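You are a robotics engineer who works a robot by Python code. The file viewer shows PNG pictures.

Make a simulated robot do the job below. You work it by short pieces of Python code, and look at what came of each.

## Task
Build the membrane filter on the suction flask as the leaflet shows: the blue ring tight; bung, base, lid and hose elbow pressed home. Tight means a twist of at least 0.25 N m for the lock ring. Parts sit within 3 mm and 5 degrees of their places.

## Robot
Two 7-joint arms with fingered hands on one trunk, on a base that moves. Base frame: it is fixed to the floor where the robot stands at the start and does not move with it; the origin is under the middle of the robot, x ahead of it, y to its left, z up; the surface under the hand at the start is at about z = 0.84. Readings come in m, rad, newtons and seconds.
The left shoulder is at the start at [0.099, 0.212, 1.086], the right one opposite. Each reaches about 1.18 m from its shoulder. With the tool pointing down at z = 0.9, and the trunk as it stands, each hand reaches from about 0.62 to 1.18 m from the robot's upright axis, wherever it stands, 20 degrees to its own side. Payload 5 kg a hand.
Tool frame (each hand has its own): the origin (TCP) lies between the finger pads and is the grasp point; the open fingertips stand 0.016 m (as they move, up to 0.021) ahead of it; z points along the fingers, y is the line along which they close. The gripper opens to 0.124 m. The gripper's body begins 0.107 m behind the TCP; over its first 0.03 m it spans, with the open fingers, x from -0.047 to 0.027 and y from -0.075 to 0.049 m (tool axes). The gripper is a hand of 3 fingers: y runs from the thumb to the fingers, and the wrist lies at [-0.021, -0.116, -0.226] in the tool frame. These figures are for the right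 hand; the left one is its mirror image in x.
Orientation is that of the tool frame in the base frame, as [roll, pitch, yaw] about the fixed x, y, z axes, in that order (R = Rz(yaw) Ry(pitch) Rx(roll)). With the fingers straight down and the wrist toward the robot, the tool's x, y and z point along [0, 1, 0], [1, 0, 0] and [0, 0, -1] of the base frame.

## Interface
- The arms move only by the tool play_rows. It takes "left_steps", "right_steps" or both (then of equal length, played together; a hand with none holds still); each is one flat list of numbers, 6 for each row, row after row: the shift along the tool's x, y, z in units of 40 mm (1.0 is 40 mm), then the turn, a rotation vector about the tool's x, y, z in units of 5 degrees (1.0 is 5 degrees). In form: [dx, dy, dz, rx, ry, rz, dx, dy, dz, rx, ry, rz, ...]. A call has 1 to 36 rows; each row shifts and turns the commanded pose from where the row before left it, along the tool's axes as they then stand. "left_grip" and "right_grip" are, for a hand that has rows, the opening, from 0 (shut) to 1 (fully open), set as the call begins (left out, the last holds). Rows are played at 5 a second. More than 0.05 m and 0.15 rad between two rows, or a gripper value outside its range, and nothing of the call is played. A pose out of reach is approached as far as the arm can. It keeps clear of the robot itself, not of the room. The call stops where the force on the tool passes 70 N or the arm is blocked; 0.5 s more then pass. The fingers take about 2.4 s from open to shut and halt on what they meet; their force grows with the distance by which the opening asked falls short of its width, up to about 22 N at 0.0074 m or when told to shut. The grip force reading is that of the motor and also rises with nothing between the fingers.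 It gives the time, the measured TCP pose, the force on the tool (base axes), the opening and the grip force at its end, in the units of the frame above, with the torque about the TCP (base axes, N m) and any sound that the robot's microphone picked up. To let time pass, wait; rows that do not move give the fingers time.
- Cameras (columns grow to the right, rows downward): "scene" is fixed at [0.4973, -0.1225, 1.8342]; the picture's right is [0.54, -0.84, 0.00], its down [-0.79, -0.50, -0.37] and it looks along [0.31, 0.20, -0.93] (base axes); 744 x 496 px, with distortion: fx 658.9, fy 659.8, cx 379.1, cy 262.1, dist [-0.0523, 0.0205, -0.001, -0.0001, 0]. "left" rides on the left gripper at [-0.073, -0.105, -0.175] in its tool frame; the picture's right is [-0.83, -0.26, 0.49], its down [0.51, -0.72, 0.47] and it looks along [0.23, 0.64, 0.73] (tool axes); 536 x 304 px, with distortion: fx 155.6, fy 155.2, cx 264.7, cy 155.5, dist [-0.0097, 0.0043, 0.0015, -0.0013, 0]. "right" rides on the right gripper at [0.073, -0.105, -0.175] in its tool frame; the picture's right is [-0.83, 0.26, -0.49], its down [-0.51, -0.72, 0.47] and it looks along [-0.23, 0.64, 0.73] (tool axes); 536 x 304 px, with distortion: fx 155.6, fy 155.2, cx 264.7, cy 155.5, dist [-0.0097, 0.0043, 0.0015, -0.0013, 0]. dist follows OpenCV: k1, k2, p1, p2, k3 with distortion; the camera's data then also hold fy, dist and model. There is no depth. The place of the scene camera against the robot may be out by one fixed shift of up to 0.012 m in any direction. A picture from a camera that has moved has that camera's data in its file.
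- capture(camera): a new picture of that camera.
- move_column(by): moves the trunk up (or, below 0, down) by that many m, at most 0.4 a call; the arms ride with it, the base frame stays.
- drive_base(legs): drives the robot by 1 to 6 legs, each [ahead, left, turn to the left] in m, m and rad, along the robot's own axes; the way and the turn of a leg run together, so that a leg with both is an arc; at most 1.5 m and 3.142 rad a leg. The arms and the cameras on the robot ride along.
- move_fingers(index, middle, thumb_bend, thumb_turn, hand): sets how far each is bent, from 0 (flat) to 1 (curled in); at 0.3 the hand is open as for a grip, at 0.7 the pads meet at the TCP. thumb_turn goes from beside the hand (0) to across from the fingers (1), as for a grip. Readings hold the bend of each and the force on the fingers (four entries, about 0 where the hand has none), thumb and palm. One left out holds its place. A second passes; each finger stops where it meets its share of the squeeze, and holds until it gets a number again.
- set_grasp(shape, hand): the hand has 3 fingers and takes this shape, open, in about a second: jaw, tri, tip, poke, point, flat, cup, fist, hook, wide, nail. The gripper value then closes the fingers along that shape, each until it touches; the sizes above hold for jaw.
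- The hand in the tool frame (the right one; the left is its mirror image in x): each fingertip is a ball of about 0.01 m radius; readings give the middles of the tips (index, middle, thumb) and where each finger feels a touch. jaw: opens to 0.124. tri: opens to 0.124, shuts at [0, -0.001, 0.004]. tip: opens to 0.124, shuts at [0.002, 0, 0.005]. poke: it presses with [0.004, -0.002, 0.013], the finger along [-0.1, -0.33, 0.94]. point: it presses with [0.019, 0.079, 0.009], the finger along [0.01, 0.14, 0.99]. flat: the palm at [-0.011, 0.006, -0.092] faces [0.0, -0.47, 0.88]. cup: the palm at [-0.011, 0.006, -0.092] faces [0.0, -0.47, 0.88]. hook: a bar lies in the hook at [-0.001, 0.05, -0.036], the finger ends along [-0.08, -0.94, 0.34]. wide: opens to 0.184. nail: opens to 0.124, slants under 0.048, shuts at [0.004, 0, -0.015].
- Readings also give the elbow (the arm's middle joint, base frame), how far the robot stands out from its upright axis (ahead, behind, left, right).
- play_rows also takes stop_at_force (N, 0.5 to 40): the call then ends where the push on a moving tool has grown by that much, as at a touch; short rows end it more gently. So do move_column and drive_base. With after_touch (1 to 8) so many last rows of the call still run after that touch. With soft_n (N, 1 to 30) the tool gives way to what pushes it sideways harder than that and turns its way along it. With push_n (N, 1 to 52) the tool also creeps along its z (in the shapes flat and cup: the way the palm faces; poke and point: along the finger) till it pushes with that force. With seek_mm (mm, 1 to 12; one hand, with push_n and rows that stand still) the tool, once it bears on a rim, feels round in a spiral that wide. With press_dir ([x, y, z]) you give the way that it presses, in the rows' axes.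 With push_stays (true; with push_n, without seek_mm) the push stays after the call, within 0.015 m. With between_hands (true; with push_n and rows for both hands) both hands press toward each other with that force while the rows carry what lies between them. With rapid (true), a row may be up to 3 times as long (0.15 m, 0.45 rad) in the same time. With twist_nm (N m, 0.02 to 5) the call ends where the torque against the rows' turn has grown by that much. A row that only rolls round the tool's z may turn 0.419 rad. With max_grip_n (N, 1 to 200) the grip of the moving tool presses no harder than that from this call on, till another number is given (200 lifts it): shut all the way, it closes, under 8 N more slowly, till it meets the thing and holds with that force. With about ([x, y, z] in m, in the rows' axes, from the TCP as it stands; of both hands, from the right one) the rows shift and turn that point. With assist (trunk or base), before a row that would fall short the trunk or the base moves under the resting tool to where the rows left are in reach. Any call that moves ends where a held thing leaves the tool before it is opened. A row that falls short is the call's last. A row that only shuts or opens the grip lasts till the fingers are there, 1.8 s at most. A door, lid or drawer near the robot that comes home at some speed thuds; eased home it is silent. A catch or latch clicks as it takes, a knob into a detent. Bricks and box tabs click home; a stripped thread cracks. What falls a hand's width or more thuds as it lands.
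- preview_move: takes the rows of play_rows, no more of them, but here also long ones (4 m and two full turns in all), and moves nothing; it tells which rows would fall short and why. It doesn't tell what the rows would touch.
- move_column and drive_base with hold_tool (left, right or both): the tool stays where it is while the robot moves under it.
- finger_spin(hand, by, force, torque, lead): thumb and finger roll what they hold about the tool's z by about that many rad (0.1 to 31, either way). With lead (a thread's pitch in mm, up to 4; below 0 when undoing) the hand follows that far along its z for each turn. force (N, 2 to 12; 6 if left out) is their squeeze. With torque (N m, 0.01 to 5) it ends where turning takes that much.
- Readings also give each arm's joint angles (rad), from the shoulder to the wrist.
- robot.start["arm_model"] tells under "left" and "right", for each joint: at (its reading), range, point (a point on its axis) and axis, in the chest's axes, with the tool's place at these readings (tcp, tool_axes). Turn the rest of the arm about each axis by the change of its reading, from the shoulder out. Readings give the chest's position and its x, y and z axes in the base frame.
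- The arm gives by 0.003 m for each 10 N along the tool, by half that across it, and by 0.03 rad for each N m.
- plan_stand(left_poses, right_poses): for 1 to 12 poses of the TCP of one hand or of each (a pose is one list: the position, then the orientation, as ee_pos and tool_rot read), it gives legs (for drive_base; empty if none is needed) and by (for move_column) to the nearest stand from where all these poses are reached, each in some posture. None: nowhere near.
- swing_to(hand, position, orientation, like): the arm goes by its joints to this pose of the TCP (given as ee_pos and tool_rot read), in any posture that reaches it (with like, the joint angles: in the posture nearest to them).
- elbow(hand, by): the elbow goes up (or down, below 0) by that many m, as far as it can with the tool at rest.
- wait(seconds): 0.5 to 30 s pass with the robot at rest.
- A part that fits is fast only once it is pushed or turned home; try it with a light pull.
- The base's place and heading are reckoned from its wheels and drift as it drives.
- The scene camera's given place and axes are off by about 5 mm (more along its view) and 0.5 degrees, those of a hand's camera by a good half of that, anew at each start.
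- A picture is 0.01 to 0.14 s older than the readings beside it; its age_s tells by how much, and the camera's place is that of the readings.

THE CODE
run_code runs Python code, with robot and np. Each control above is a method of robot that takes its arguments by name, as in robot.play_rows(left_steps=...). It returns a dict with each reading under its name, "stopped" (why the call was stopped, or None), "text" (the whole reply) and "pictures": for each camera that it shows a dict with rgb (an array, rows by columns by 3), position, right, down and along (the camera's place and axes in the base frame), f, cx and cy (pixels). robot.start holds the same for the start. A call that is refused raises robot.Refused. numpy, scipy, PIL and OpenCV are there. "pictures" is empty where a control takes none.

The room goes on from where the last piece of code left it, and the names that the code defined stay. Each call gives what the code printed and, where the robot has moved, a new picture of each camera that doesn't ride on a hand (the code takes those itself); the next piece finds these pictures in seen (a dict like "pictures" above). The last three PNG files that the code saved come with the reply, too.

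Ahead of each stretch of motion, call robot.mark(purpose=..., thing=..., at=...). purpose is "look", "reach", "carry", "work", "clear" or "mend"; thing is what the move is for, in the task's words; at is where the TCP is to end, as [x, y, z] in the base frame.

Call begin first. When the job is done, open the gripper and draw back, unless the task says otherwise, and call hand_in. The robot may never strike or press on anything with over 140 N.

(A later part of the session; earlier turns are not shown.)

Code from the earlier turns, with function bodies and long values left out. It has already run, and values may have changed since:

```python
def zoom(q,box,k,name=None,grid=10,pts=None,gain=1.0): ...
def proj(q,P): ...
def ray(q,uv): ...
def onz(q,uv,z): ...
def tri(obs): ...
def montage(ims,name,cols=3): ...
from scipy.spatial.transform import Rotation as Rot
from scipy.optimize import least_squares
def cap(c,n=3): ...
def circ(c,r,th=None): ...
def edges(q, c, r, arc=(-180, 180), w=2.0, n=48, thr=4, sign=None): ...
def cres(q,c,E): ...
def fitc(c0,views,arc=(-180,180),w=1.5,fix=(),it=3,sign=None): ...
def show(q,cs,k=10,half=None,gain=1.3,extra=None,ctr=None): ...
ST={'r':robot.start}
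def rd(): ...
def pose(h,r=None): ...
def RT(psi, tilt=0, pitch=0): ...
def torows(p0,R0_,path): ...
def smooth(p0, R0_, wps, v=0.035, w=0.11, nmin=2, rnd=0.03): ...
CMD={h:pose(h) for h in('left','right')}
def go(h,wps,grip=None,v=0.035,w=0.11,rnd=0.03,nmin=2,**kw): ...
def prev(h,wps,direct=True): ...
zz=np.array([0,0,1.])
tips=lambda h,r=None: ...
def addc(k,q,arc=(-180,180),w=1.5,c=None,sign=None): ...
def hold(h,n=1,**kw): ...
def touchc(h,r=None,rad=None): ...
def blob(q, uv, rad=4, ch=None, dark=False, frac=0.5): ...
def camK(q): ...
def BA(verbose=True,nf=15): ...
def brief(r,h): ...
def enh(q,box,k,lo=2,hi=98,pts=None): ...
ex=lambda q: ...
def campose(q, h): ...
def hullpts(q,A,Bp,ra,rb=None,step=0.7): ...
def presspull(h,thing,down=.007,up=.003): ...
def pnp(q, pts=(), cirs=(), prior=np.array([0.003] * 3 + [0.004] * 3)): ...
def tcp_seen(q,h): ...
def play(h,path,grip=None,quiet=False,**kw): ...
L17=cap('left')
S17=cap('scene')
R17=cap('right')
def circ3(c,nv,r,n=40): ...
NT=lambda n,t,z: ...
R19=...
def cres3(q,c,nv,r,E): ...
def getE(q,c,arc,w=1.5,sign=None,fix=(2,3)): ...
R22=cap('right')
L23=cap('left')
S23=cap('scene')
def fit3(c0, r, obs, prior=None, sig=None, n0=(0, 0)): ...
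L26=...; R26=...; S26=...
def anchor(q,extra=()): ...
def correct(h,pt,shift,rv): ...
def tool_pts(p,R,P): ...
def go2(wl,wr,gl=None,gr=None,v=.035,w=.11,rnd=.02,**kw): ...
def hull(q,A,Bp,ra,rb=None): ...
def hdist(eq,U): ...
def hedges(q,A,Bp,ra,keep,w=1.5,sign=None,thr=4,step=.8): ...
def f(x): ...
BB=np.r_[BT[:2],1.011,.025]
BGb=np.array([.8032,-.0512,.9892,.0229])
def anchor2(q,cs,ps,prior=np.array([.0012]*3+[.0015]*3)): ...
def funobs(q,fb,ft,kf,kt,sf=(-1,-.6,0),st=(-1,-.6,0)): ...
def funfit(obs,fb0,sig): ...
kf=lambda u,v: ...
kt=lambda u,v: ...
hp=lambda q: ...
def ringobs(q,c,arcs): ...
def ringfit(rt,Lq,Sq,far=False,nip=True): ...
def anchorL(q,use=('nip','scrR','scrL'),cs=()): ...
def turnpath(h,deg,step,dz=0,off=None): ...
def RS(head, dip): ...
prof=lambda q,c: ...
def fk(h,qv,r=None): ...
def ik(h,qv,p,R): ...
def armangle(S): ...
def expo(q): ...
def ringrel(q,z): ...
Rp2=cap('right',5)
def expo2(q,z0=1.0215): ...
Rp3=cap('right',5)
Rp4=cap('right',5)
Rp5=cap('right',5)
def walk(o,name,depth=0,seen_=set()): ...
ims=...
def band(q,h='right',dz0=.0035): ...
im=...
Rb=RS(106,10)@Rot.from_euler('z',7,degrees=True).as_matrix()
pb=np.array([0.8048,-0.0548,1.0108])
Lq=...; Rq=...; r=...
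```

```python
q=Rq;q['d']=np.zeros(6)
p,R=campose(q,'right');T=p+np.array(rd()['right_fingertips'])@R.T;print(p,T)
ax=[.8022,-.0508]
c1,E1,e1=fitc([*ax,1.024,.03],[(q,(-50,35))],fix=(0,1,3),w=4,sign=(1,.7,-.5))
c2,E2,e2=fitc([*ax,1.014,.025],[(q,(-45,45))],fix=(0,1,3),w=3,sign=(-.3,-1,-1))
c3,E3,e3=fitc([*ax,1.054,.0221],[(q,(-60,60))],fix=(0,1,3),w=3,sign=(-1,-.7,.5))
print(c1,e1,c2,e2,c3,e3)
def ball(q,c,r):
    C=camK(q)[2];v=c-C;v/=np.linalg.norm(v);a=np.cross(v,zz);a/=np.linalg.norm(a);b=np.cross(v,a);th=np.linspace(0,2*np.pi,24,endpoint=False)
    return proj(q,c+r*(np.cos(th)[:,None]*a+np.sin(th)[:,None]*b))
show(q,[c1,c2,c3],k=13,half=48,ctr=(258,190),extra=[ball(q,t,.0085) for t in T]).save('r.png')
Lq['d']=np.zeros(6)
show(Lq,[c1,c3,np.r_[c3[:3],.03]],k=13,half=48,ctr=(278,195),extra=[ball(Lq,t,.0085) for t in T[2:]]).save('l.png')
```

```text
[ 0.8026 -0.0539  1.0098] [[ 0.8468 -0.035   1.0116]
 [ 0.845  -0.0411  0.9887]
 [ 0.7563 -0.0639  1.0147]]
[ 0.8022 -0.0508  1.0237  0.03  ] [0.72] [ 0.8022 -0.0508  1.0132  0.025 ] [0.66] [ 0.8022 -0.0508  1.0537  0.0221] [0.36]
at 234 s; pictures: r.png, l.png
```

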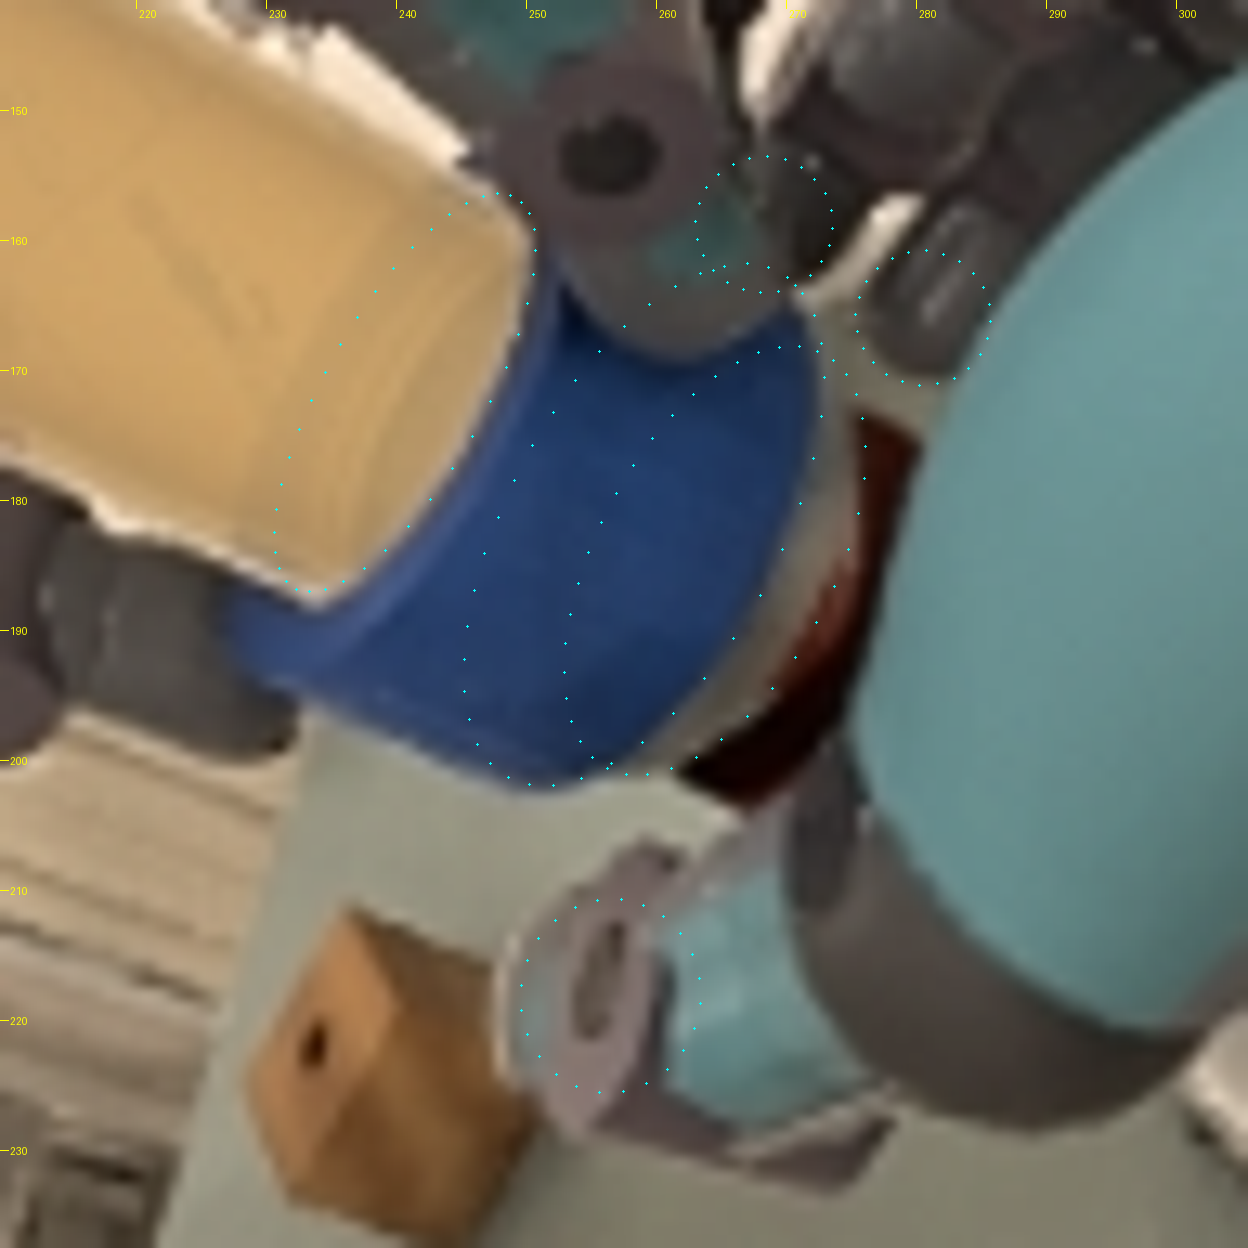

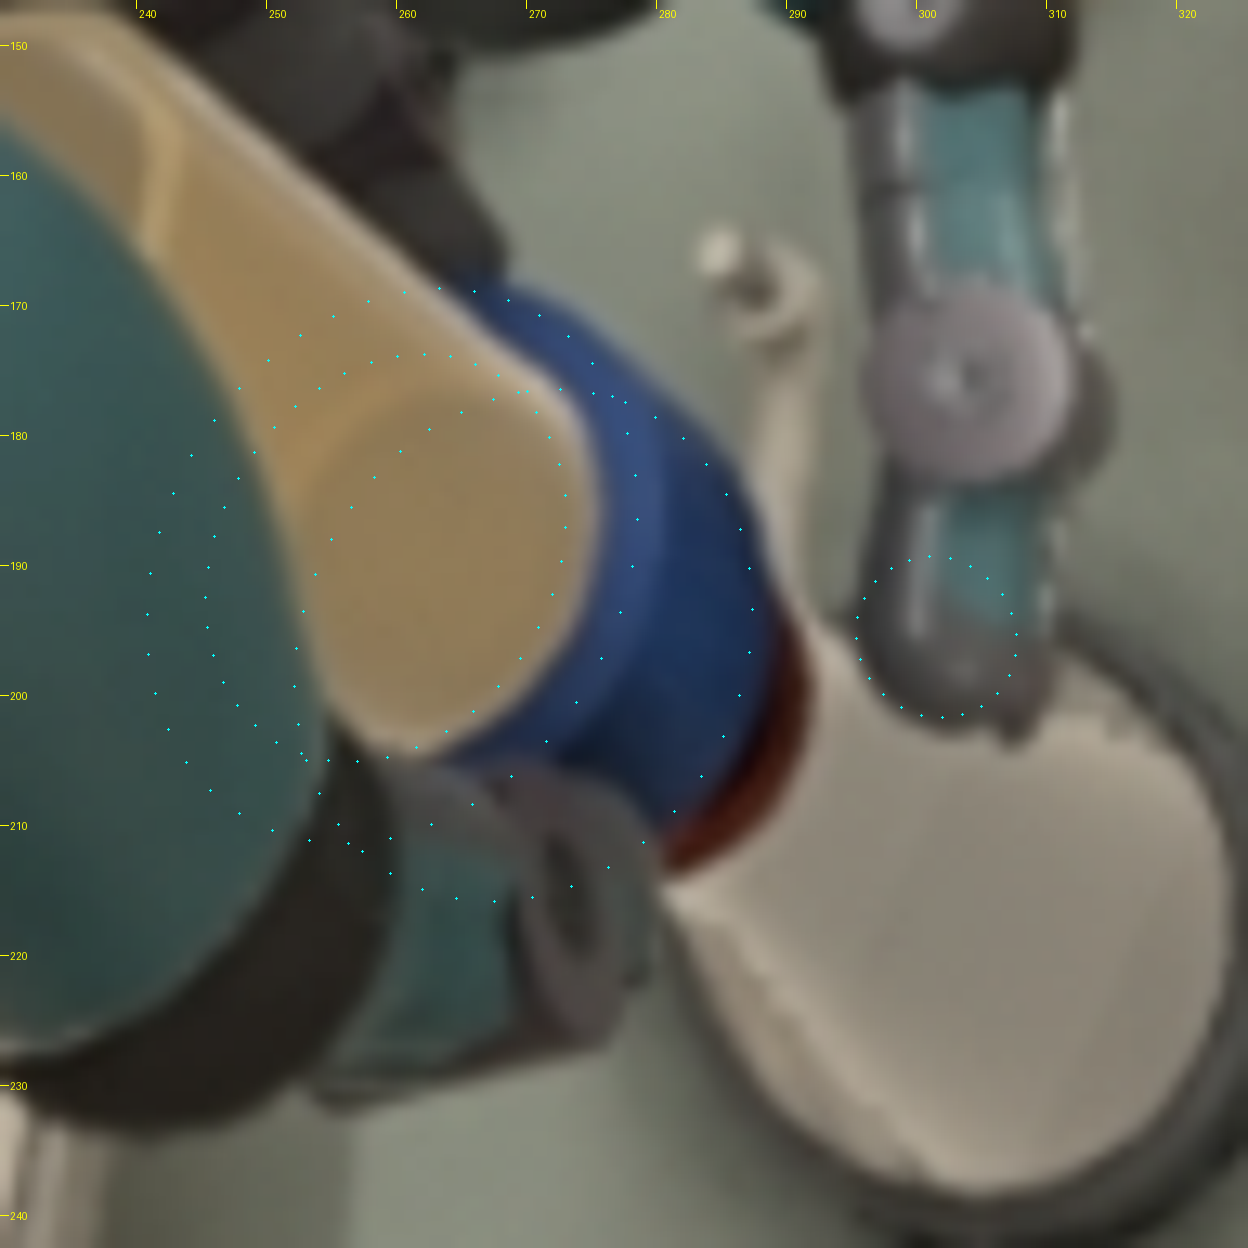

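```python
q=Rq;q['d']=np.zeros(6);c=np.array([.8022,-.0508,1.0137])
spec=[(.010,.03,(-50,80),(1,.7,-.5)),(0,.025,(-45,45),(-.3,-1,-1)),(.0398,.0221,(-70,70),(-1,-.7,.5))]
for w in (3,2,2):
    Es=[edges(q,c+dz*zz,r_,a,w,sign=s) for dz,r_,a,s in spec]
    f=lambda x:np.concatenate([cres(q,np.r_[x+dz*zz,r_],E)/.25 for (dz,r_,a,s),E in zip(spec,Es)]+[(x-[.8022,-.0508,1.0137])/.002])
    s=least_squares(f,c,loss='soft_l1',x_scale=.001);c=s.x
p,R=campose(q,'right');print(c,R.T@(c-p),np.sqrt(np.mean(s.fun**2)),np.sqrt(np.diag(np.linalg.inv(s.jac.T@s.jac))))
show(q,[np.r_[c+dz*zz,r_] for dz,r_,a,s in spec],k=13,half=40,ctr=(255,185)).save('r.png')
```

```text
[ 0.8009 -0.0508  1.0141] [ 0.0047 -0.0013  0.0025] 1.40566158984408 [0.0002 0.0006 0.0003]
at 234 s; pictures: r.png
```

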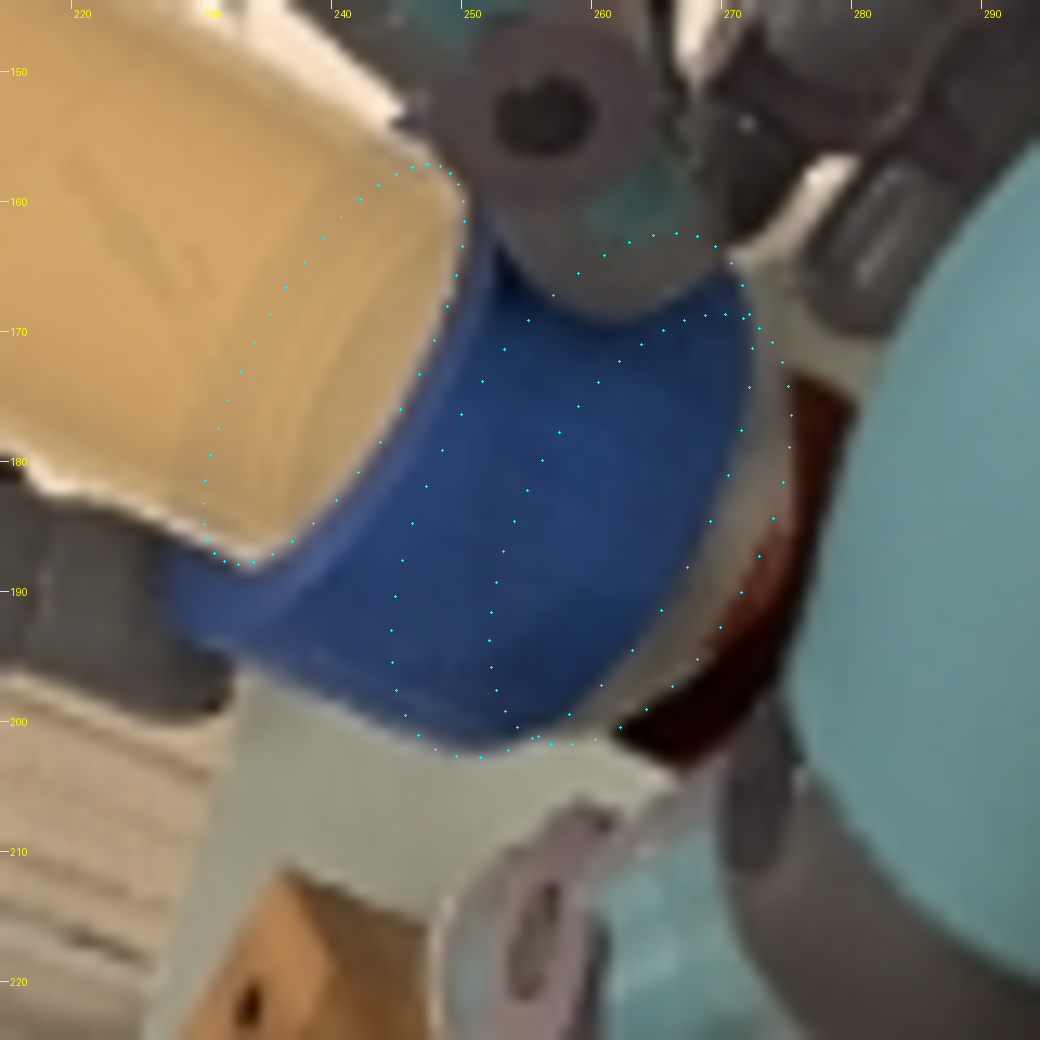

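```python
print(rd()['right_bend'])
r=robot.move_fingers(index=.53,thumb_bend=.51,hand='right');ST['r']=r
brief(r,'right');print(r['right_bend'],r['right_shape']);brief(r,'left')
```

```text
[0.46, 0.46, 0.47, 1.0]
right t 235.3 | p [ 0.8042 -0.0547  1.0093] rpy [-145.8  -77.7   71.3] F [-0.09, -0.1, -0.35] T [0.01, -0.03, -0.01] w 0.0623 gf 0.1
   tips [[0.0085, 0.0357, 0.005], [-0.0151, 0.0465, 0.0041], [0.0013, -0.0401, 0.0034]] ff [0.1, 0.0, 0.0, 0.0, 0.0, 0.0] touch None
[0.53, 0.46, 0.5, 1.0] fingers
left t 235.3 | p [ 0.7995 -0.0521  1.0529] rpy [179.9   0.3  40.2] F [0.8, -0.16, -2.49] T [-0.02, -0.01, -0.02] w 0.051 gf 18.2
   tips [[-0.0079, 0.0344, 0.0042], [0.0164, 0.0344, 0.0052], [-0.0008, -0.0373, 0.0033]] ff [10.8, 7.4, 0.0, 0.0, 16.7, 0.1] touch [[-0.0075, 0.0257, 0.0056], [0.0137, 0.0273, 0.0054], [0.001, -0.0314, 0.0027]]
at 235 s; pictures: scene
```

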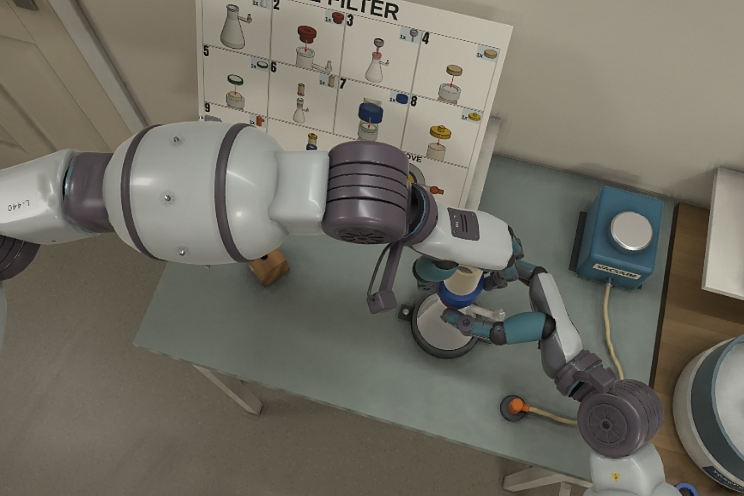

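```python
r=robot.move_fingers(index=.62,thumb_bend=.585,hand='right');ST['r']=r
brief(r,'right');print(r['right_bend']);brief(r,'left')
Rq2=cap('right',5);Lq2=cap('left',5)
montage([zoom(Rq2,(220,140,310,230),10,grid=10,gain=1.4),zoom(Lq2,(235,145,325,235),10,grid=10,gain=1.6)],'r.png',2)
```

```text
right t 236.5 | p [ 0.8025 -0.0559  1.0112] rpy [-145.8  -77.7   71.3] F [-1.66, -0.79, 0.01] T [0.01, 0.0, -0.07] w 0.0491 gf 8.8
   tips [[0.0093, 0.0308, 0.0053], [-0.0151, 0.0465, 0.0041], [0.0007, -0.0321, 0.0039]] ff [7.0, 0.0, 0.0, 0.0, 10.4, 0.1] touch [[0.011, 0.0235, 0.0057], None, [0.0029, -0.0253, 0.0041]]
[0.55, 0.46, 0.57, 1.0]
left t 236.5 | p [ 0.7998 -0.052   1.0532] rpy [179.7   0.3  40.3] F [1.54, 0.28, -2.19] T [-0.05, -0.05, 0.05] w 0.0506 gf 18.0
   tips [[-0.0069, 0.0337, 0.0055], [0.0153, 0.0342, 0.0051], [-0.0008, -0.0373, 0.0033]] ff [11.2, 8.0, 0.0, 0.1, 16.6, 0.1] touch [[-0.0059, 0.0275, 0.0047], [0.0134, 0.026, 0.0056], [0.0012, -0.0302, 0.0029]]
at 237 s; pictures: scene, r.png
```

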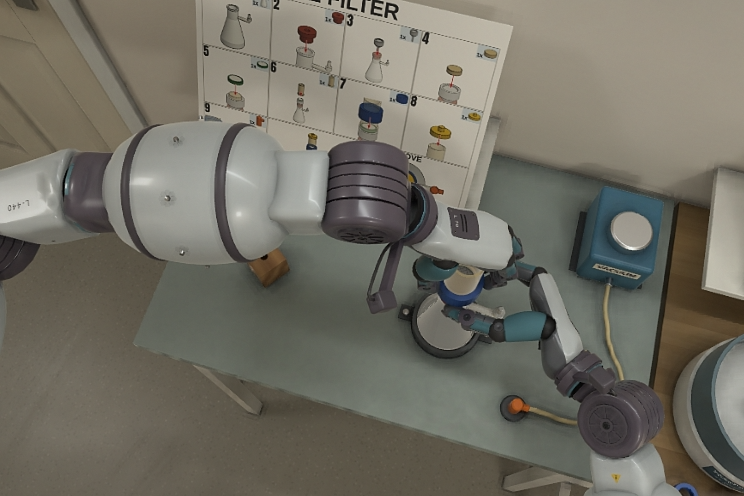

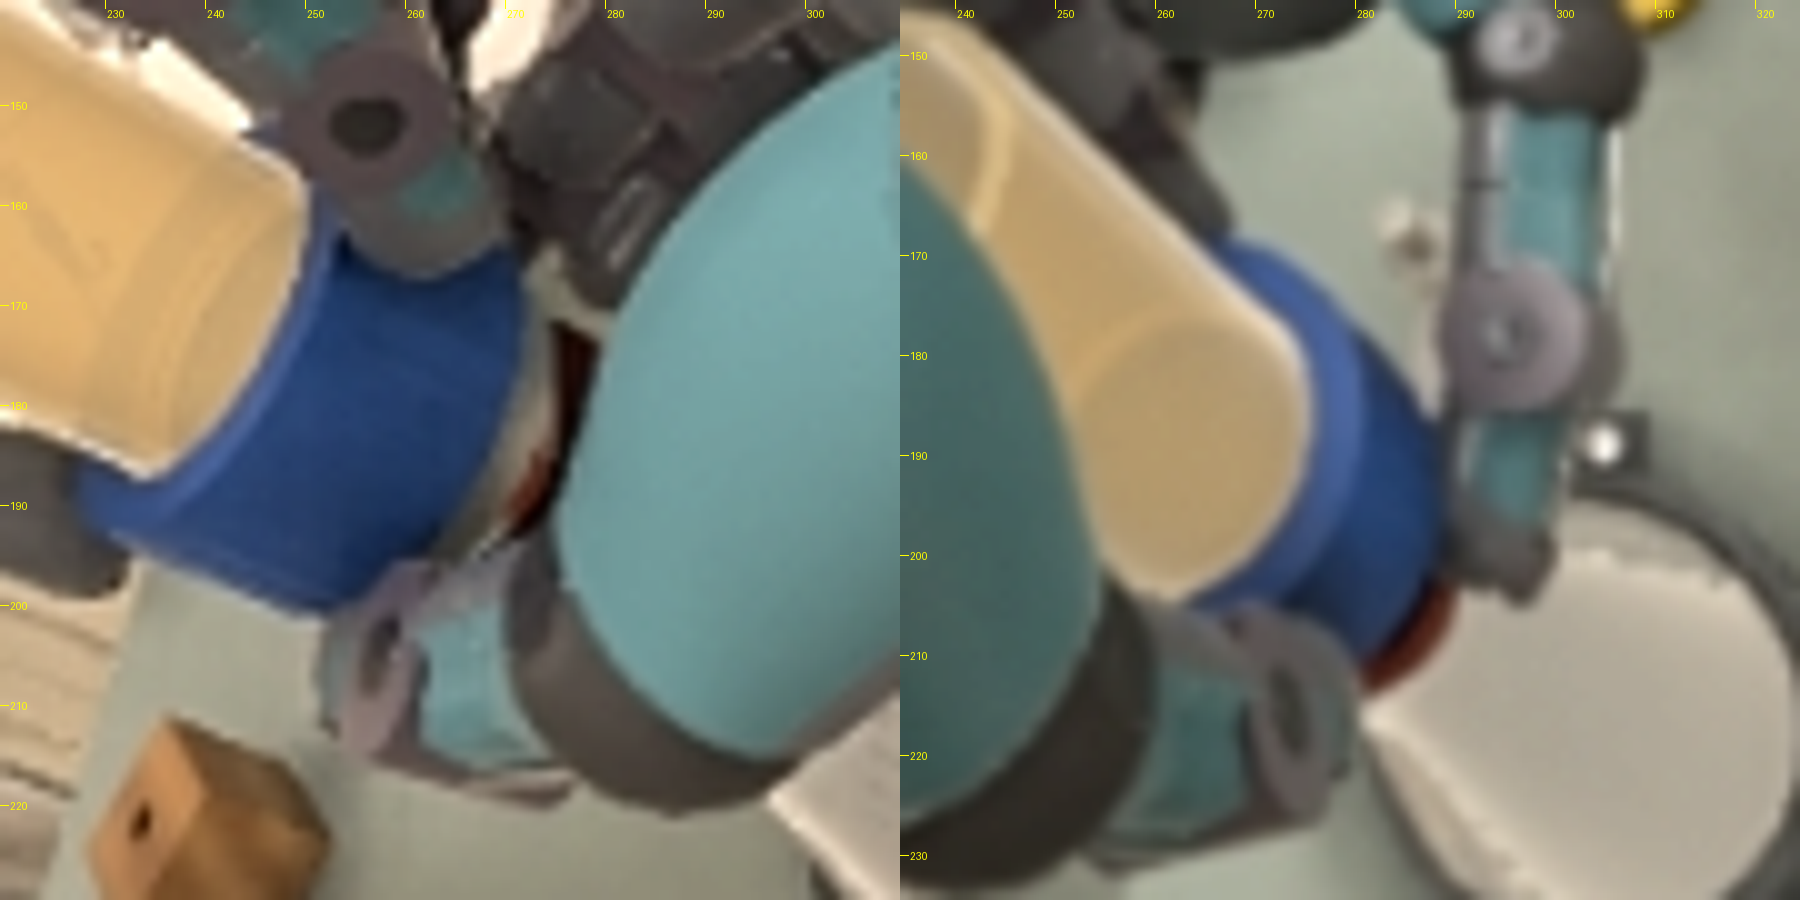

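```python
r=robot.move_fingers(index=.72,thumb_bend=.615,hand='right');ST['r']=r
brief(r,'right');print(r['right_bend']);brief(r,'left')
```

```text
right t 237.5 | p [ 0.8015 -0.0566  1.0098] rpy [-145.   -77.6   70.6] F [-5.12, -1.95, 0.05] T [-0.03, 0.08, 0.0] w 0.0472 gf 9.4
   tips [[0.009, 0.0324, 0.0081], [-0.0151, 0.0465, 0.0041], [0.0012, -0.0282, 0.0043]] ff [6.8, 0.0, 0.1, 0.1, 12.4, 0.0] touch [[0.0126, 0.0284, 0.006], None, [0.0029, -0.0211, 0.0038]]
[0.52, 0.46, 0.62, 1.0]
left t 237.5 | p [ 0.8001 -0.0538  1.0528] rpy [179.7   0.2  40.3] F [3.91, 0.83, -1.08] T [-0.04, -0.16, 0.05] w 0.0506 gf 18.0
   tips [[-0.0069, 0.0337, 0.0055], [0.0153, 0.0342, 0.0051], [0.0015, -0.0379, 0.0027]] ff [10.9, 9.2, 0.1, 0.0, 16.0, 0.0] touch [[-0.0061, 0.0278, 0.0051], [0.0141, 0.0272, 0.0041], [0.0023, -0.0313, 0.0035]]
at 237 s; pictures: scene
```

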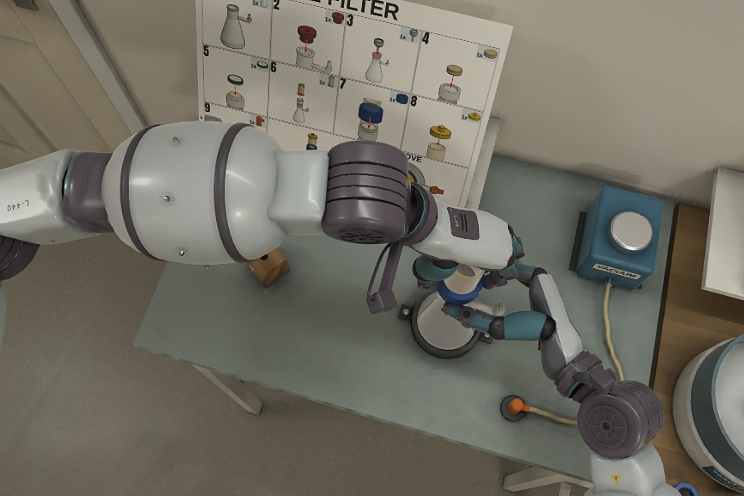

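```python
r=robot.move_fingers(thumb_bend=.578,hand='right');ST['r']=r
brief(r,'right');print(r['right_bend']);brief(r,'left')
if r['right_finger forces'][0]>5 and r['right_finger forces'][4]>5:
    robot.mark(purpose='work',thing='blue ring',at=CMD['left'][0].tolist())
    Cl0=CMD['left']
    r=play('left',turnpath('left',20,1.5),twist_nm=0.3)
    print(r['stopped']);brief(r,'right')
```

```text
right t 238.6 | p [ 0.8034 -0.0549  1.0098] rpy [-145.8  -77.7   71.3] F [-1.09, -0.48, 0.1] T [0.0, 0.0, 0.0] w 0.0553 gf 0.4
   tips [[0.0097, 0.0336, 0.0086], [-0.0151, 0.0465, 0.0041], [0.0003, -0.0362, 0.0046]] ff [0.2, 0.0, 0.1, 0.1, 0.1, 0.0] touch None
[0.52, 0.46, 0.57, 1.0]
left t 238.6 | p [ 0.8    -0.0538  1.0536] rpy [179.9   0.4  40.3] F [0.89, -0.43, -1.15] T [0.0, -0.02, 0.0] w 0.0465 gf 17.5
   tips [[-0.008, 0.0303, 0.004], [0.0156, 0.0324, 0.0043], [0.0007, -0.0336, 0.0031]] ff [9.1, 6.5, 0.0, 0.1, 15.4, 0.1] touch [[-0.0071, 0.026, 0.0052], [0.0147, 0.0281, 0.0044], [0.0009, -0.0299, 0.003]]
at 239 s; pictures: scene
```

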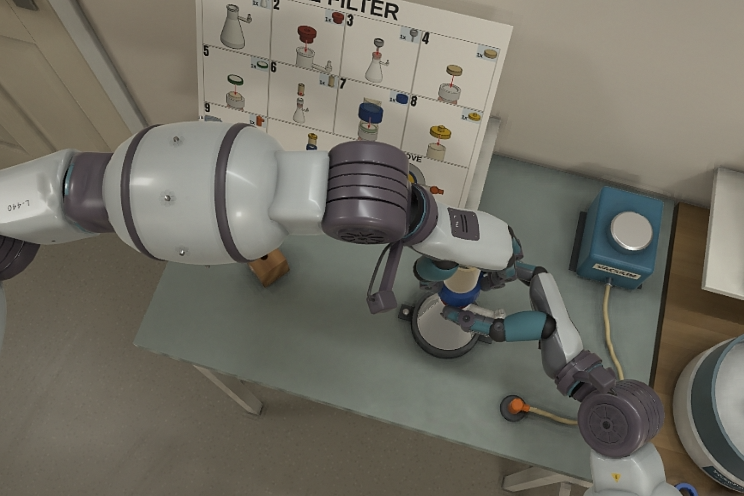

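```python
print(rd()['text'])
Rq3=cap('right',5);Lq3=cap('left',5)
montage([zoom(Rq2,(210,140,300,230),9,grid=10,gain=1.4),zoom(Lq2,(215,140,305,230),9,grid=10,gain=1.6),zoom(Rq3,(210,140,300,230),9,grid=10,gain=1.4),zoom(Lq3,(215,140,305,230),9,grid=10,gain=1.6)],'r.png',2)
```

```text
time_s: 238.6
left_ee_pos: [0.8, -0.0538, 1.0536]
left_tool_rot: [3.14, 0.007, 0.703]
left_ft_force: [0.3, -0.3, -1.1]
left_mean force: [0.89, -0.43, -1.15]
left_ft_torque: [0.0, -0.02, 0.0]
left_gripper_width: 0.0465
left_grasp_force: 17.5
left_shape: jaw
left_bend: [0.57, 0.56, 0.54, 1.0]
left_finger forces: [9.1, 6.5, 0.0, 0.1, 15.4, 0.1]
left_fingertips: [[-0.008, 0.0303, 0.004], [0.0156, 0.0324, 0.0043], [0.0007, -0.0336, 0.0031]]
left_touch: [[-0.0071, 0.026, 0.0052], [0.0147, 0.0281, 0.0044], [0.0009, -0.0299, 0.003]]
left_joint angles: [2.464, 0.529, -1.529, 1.609, 1.653, -1.103, 0.262]
left_elbow: [0.5155, 0.4228, 1.1997]
right_ee_pos: [0.8034, -0.0549, 1.0098]
right_tool_rot: [-2.545, -1.356, 1.244]
right_ft_force: [0.1, -0.2, -0.6]
right_mean force: [-1.09, -0.48, 0.1]
right_ft_torque: [0.0, 0.0, 0.0]
right_gripper_width: 0.0553
right_grasp_force: 0.4
right_shape: fingers
right_bend: [0.52, 0.46, 0.57, 1.0]
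right_finger forces: [0.2, 0.0, 0.1, 0.1, 0.1, 0.0]
right_fingertips: [[0.0097, 0.0336, 0.0086], [-0.0151, 0.0465, 0.0041], [0.0003, -0.0362, 0.0046]]
right_joint angles: [1.628, 0.82, -0.841, 1.702, -1.129, 0.731, -2.353]
right_elbow: [0.4025, -0.5428, 0.915]
trunk travel left (down, up): [-0.275, 0.289]
robot x, y, heading: [-0.0024, 0.0032, 0.006]
stands out: [0.898, 0.297, 0.502, 0.64]
chest position: [0.0835, 0.0002, 1.0968]
chest axes: [[0.8071, 0.0, -0.5904], [0.0, 1.0, 0.0001], [0.5904, -0.0001, 0.8071]]
at 239 s; pictures: r.png
```

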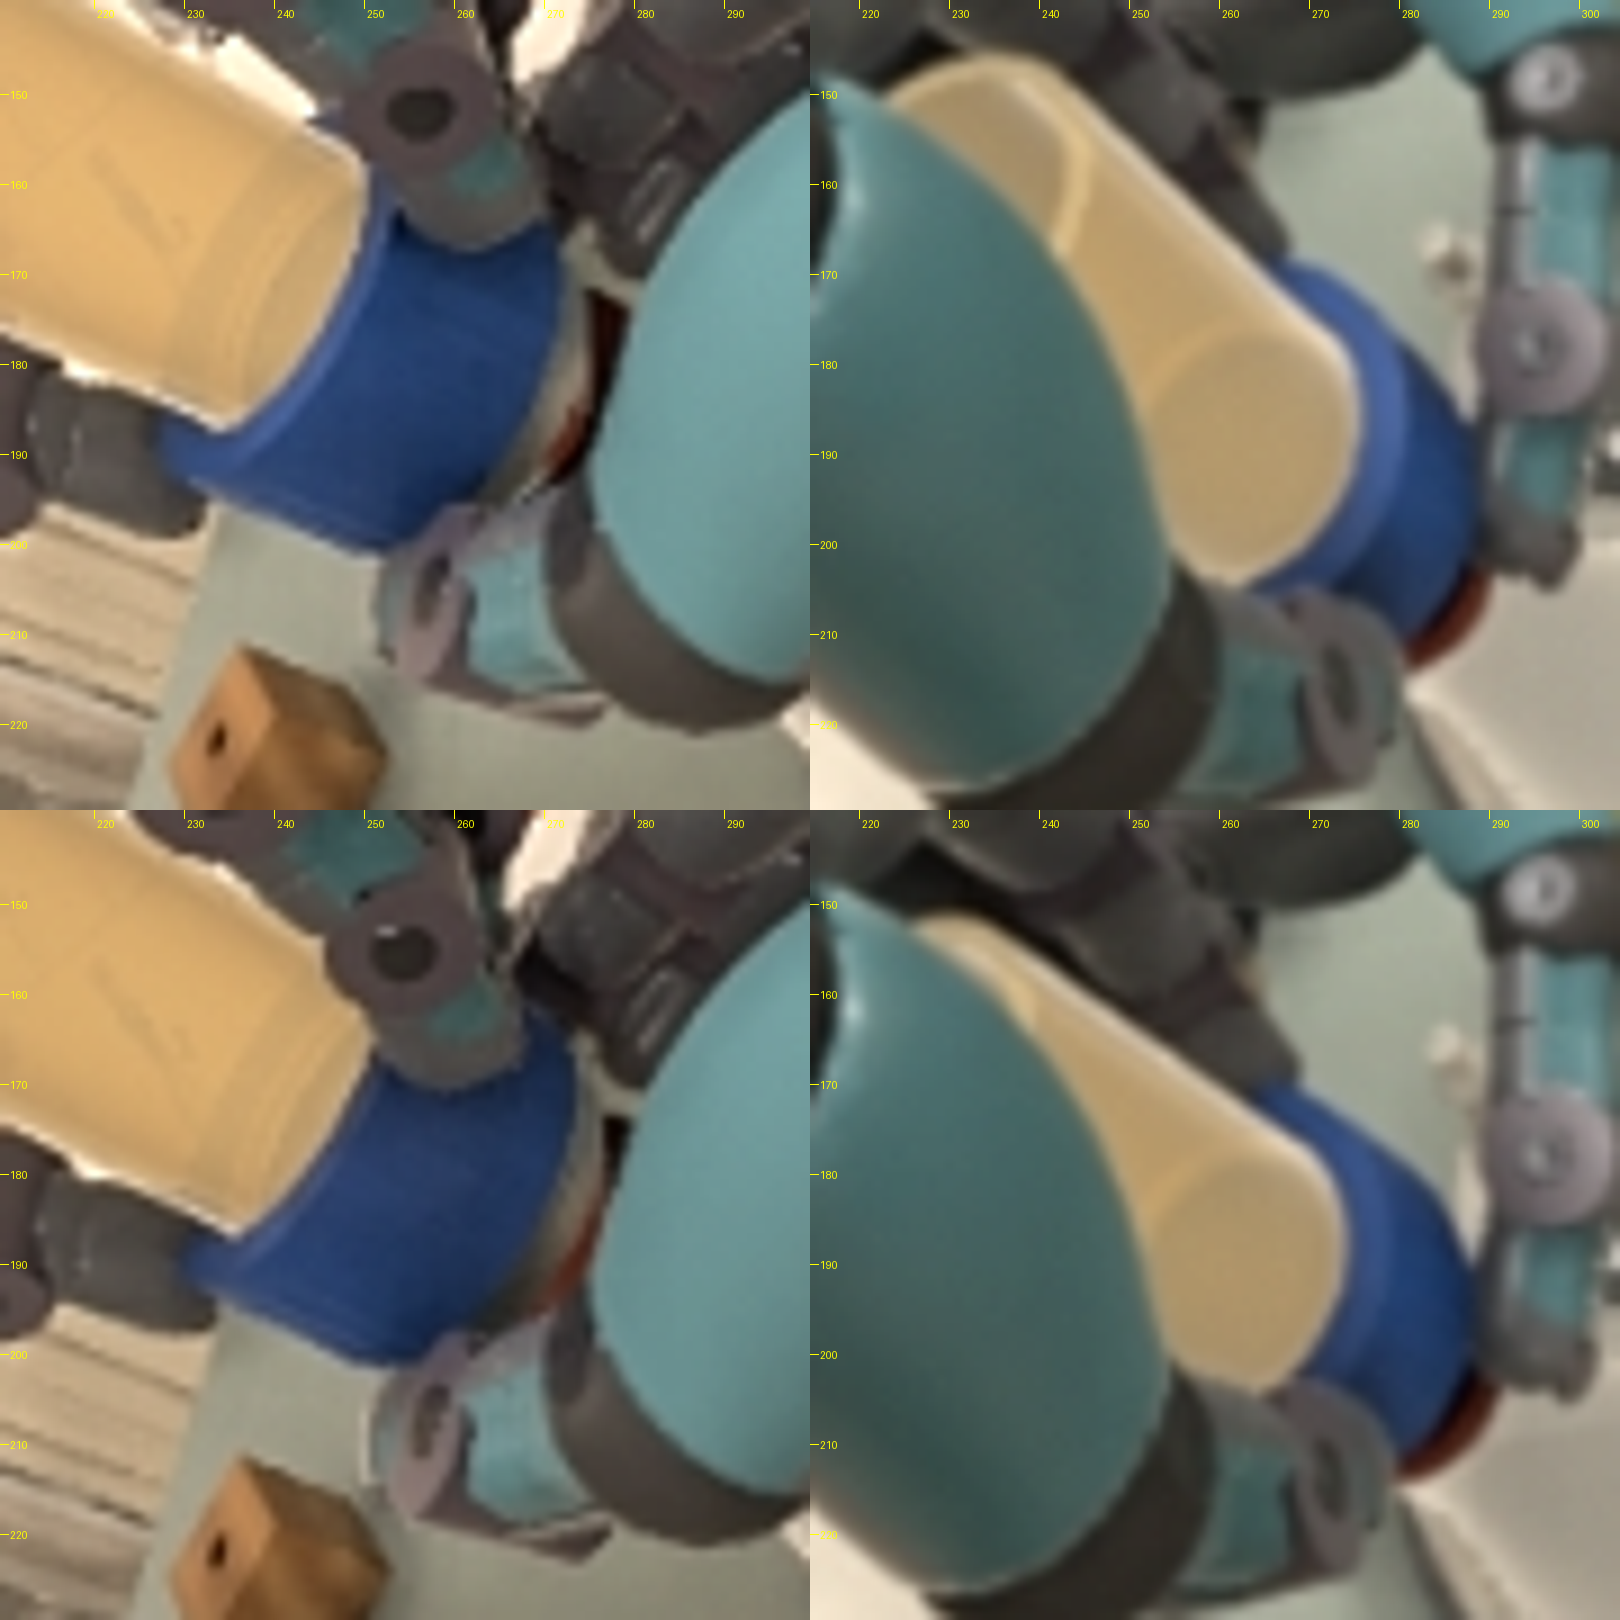

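```python
p,R=CMD['left'];print(p)
p=np.array([0.7997,-0.0535,1.0533]);CMD['left']=(p,R)
robot.mark(purpose='mend',thing='bung',at=(p-.0045*zz).tolist())
r=play('left',[(p-.0015*zz,R),(p-.003*zz,R)])
r=play('left',[(p-.004*zz,R),(p-.0045*zz,R),(p-.0045*zz,R),(p-.0045*zz,R)],grip=.58)
brief(r,'right')
Rq4=cap('right',5);Lq4=cap('left',5)
montage([zoom(Rq,(170,110,300,230),7,grid=10,gain=1.4),zoom(Lq,(200,125,330,245),7,grid=10,gain=1.6),zoom(Rq4,(170,110,300,230),7,grid=10,gain=1.4),zoom(Lq4,(200,125,330,245),7,grid=10,gain=1.6)],'r.png',2)
```

```text
[ 0.7993 -0.0547  1.0608]
left t 239.5 | p [ 0.7995 -0.0542  1.0535] rpy [179.9   0.3  40.2] F [-0.1, 0.5, 2.0] T [0.04, 0.01, 0.03] w 0.0465 gf 18.1
   tips [[-0.008, 0.0303, 0.004], [0.0156, 0.0324, 0.0043], [0.0006, -0.0352, 0.0028]] ff [8.9, 6.9, 0.0, 0.1, 16.2, 0.0] touch [[-0.0064, 0.0259, 0.0039], [0.0147, 0.0279, 0.0037], [0.0011, -0.0298, 0.0031]]
   NOTE ["left joints allow a turn about the tool's z of: [2.094, -3.142]"]
left t 240.9 | p [ 0.7983 -0.0549  1.0504] rpy [180.    0.4  40.3] F [-0.08, -0.23, 0.34] T [0.01, 0.01, 0.01] w 0.07 gf 0.0
   tips [[-0.0082, 0.0464, 0.0043], [0.0152, 0.0459, 0.0049], [0.0, -0.047, 0.0036]] ff [0.0, 0.1, 0.0, 0.1, 0.1, 0.1] touch None
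   NOTE ["left joints allow a turn about the tool's z of: [2.094, -3.142]"]
right t 240.9 | p [ 0.8036 -0.0551  1.0095] rpy [-145.8  -77.7   71.3] F [0.3, -0.27, -0.16] T [-0.01, -0.04, 0.01] w 0.0547 gf 1.7
   tips [[0.0083, 0.0341, 0.0084], [-0.0151, 0.0465, 0.0041], [0.0034, -0.0375, 0.0058]] ff [0.8, 0.1, 0.1, 0.0, 1.4, 0.1] touch [[0.0156, 0.0294, 0.0011], None, [0.0104, -0.0303, 0.0031]]
   NOTE ["left joints allow a turn about the tool's z of: [2.094, -3.142]"]
at 241 s; pictures: scene, r.png
```

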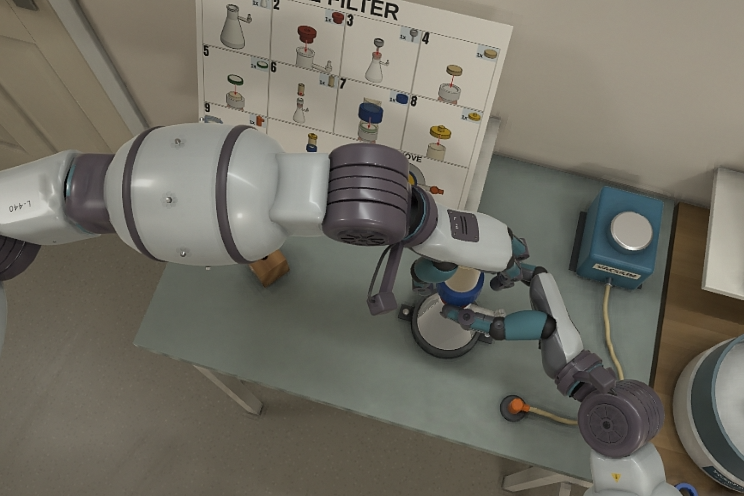

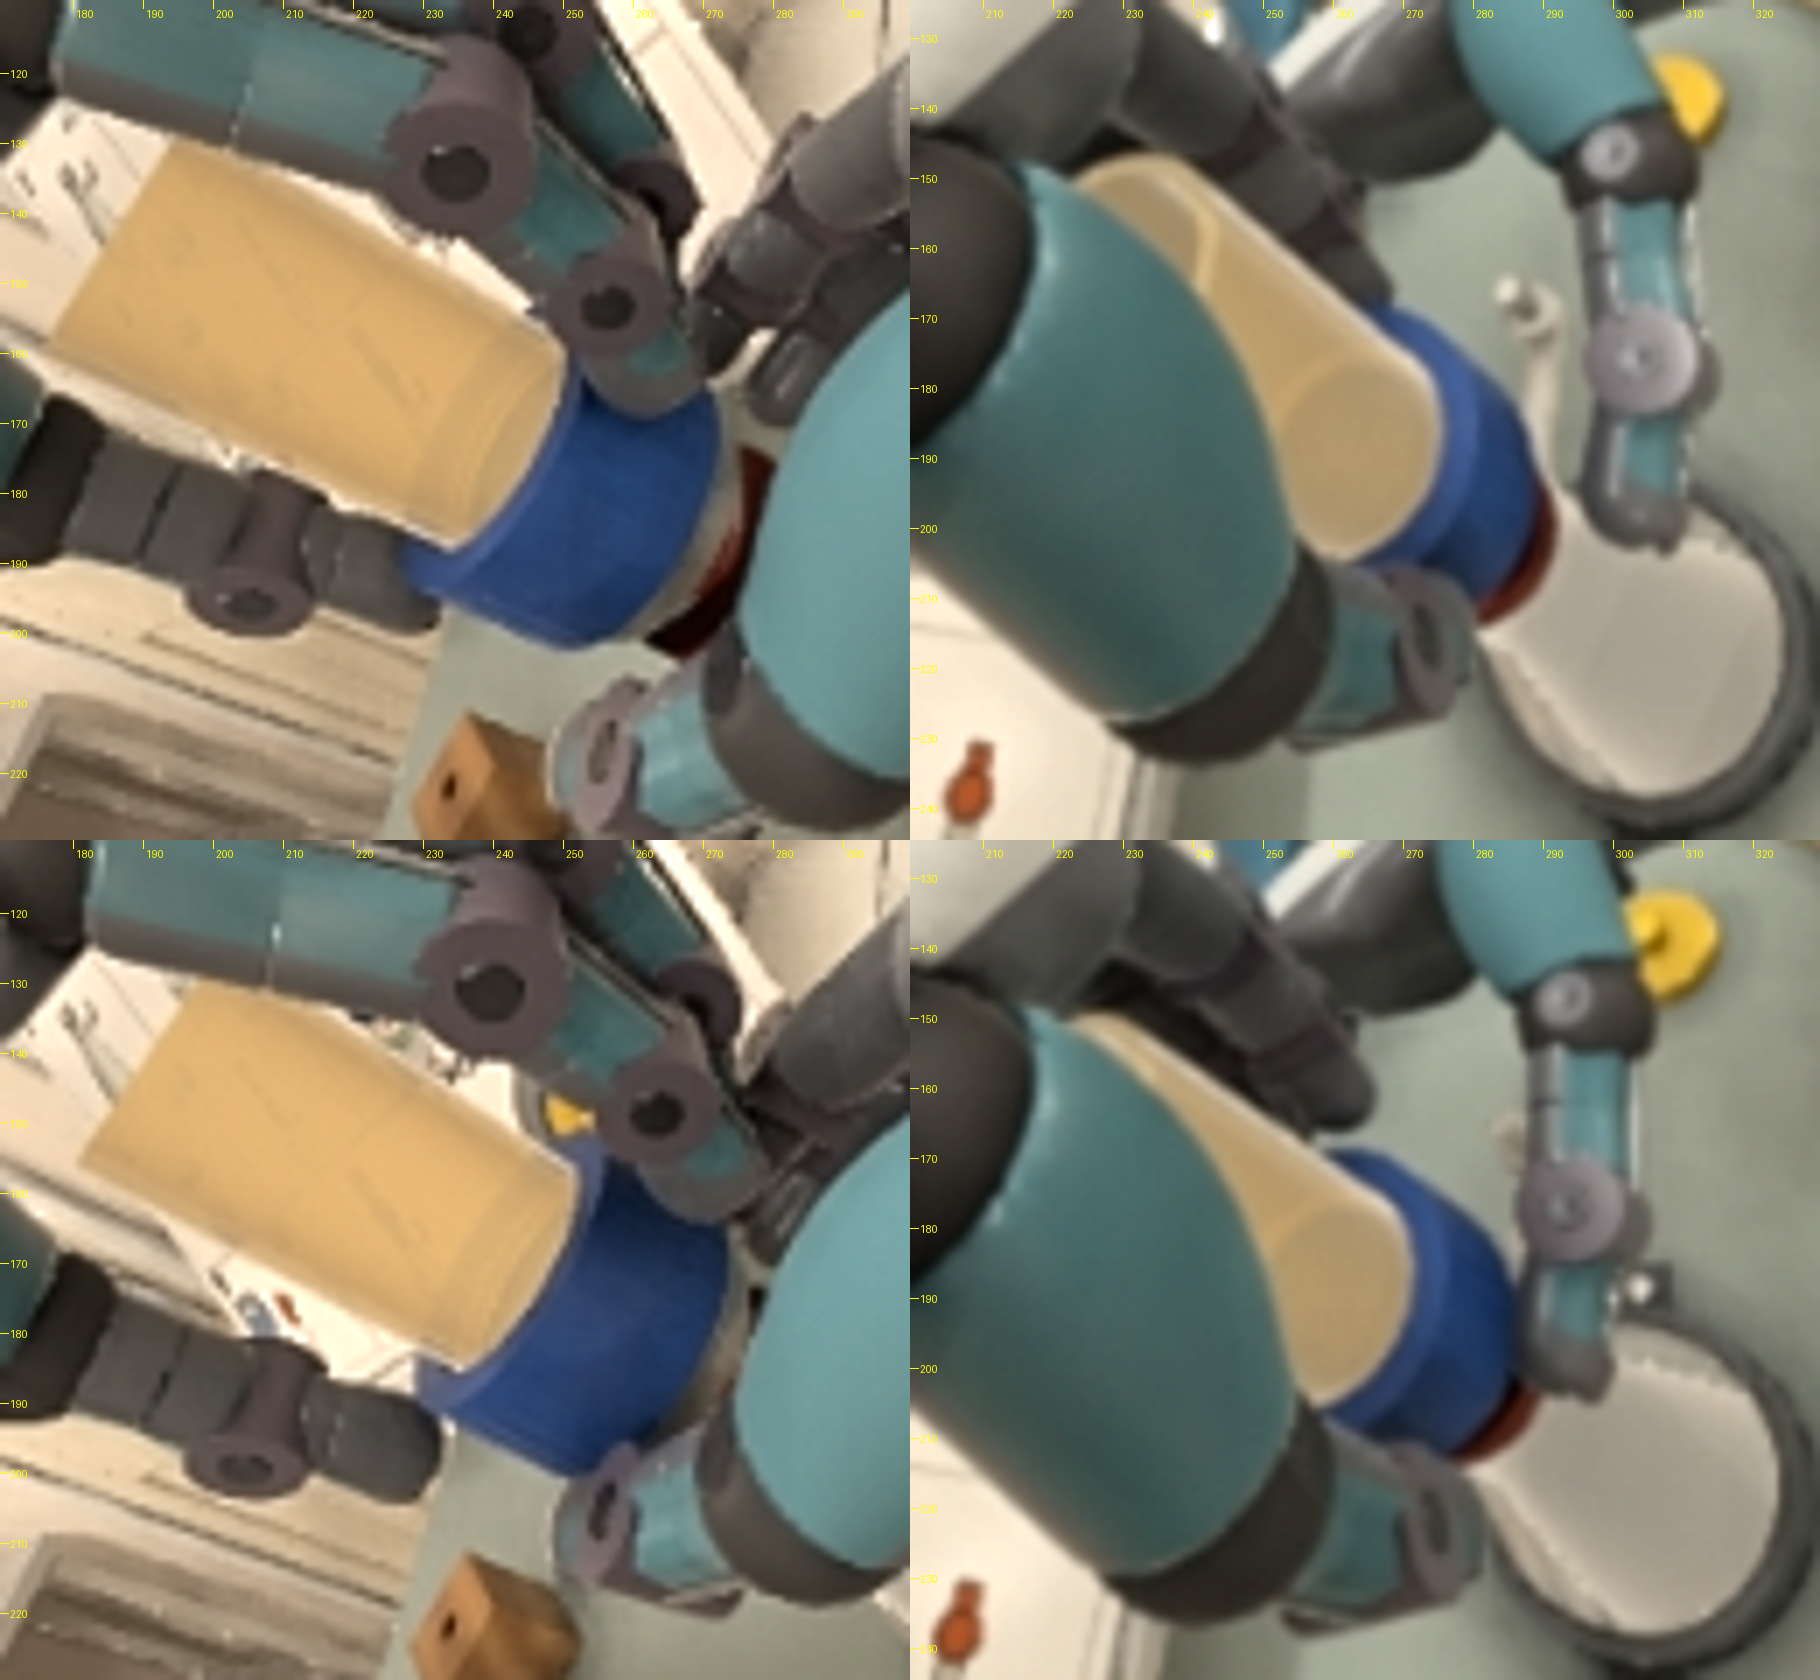

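```python
p,R=CMD['right'];pback=p-R[:,2]*.06+.003*zz
robot.mark(purpose='mend',thing='base',at=pback.tolist())
r=hold('right',1,grip=.72,quiet=True)
if r['right_gripper_width']<.075: r=hold('right',1,quiet=True)
brief(r,'right')
if r['right_gripper_width']>.075 and not r.get('right_touch'):
    r=go('right',[(pback,R)],v=.02)
brief(r,'left')
Rq5=cap('right',5);Lq5=cap('left',5)
montage([zoom(Rq5,(170,110,300,230),7,grid=10,gain=1.4),zoom(Lq5,(200,125,330,245),7,grid=10,gain=1.6)],'r.png',2)
```

```text
right t 242.8 | p [ 0.8034 -0.0549  1.0098] rpy [-145.8  -77.7   71.3] F [-0.04, -0.21, -0.61] T [-0.02, 0.01, 0.0] w 0.0962 gf 0.1
   tips [[0.0085, 0.0536, 0.005], [-0.0162, 0.0691, 0.0049], [-0.0002, -0.0567, 0.0024]] ff [0.1, 0.0, 0.0, 0.0, 0.0, 0.0] touch None
   NOTE ["right joints allow a turn about the tool's z of: [2.618, -0.524]"]
right t 244.3 | p [ 0.8216 -0.1119  1.024 ] rpy [-145.8  -77.7   71.3] F [-0.8, 0.2, -0.1] T [0.03, 0.01, 0.03] w 0.0894 gf 0.0
   tips [[0.0085, 0.0536, 0.005], [-0.015, 0.0548, 0.0049], [-0.0002, -0.0567, 0.0024]] ff [0.1, 0.0, 0.0, 0.0, 0.0, 0.1] touch None
   NOTE ["right joints allow a turn about the tool's z of: [2.269, -0.524]"]
left t 244.3 | p [ 0.7982 -0.0549  1.0506] rpy [179.9   0.4  40.3] F [-1.1, -0.4, -0.4] T [-0.02, 0.03, 0.04] w 0.0709 gf 0.1
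   tips [[-0.0078, 0.0452, 0.0052], [0.0152, 0.0459, 0.0049], [0.0, -0.047, 0.0036]] ff [0.0, 0.0, 0.1, 0.0, 0.0, 0.0] touch None
   NOTE ["right joints allow a turn about the tool's z of: [2.269, -0.524]"]
at 244 s; pictures: scene, r.png
```

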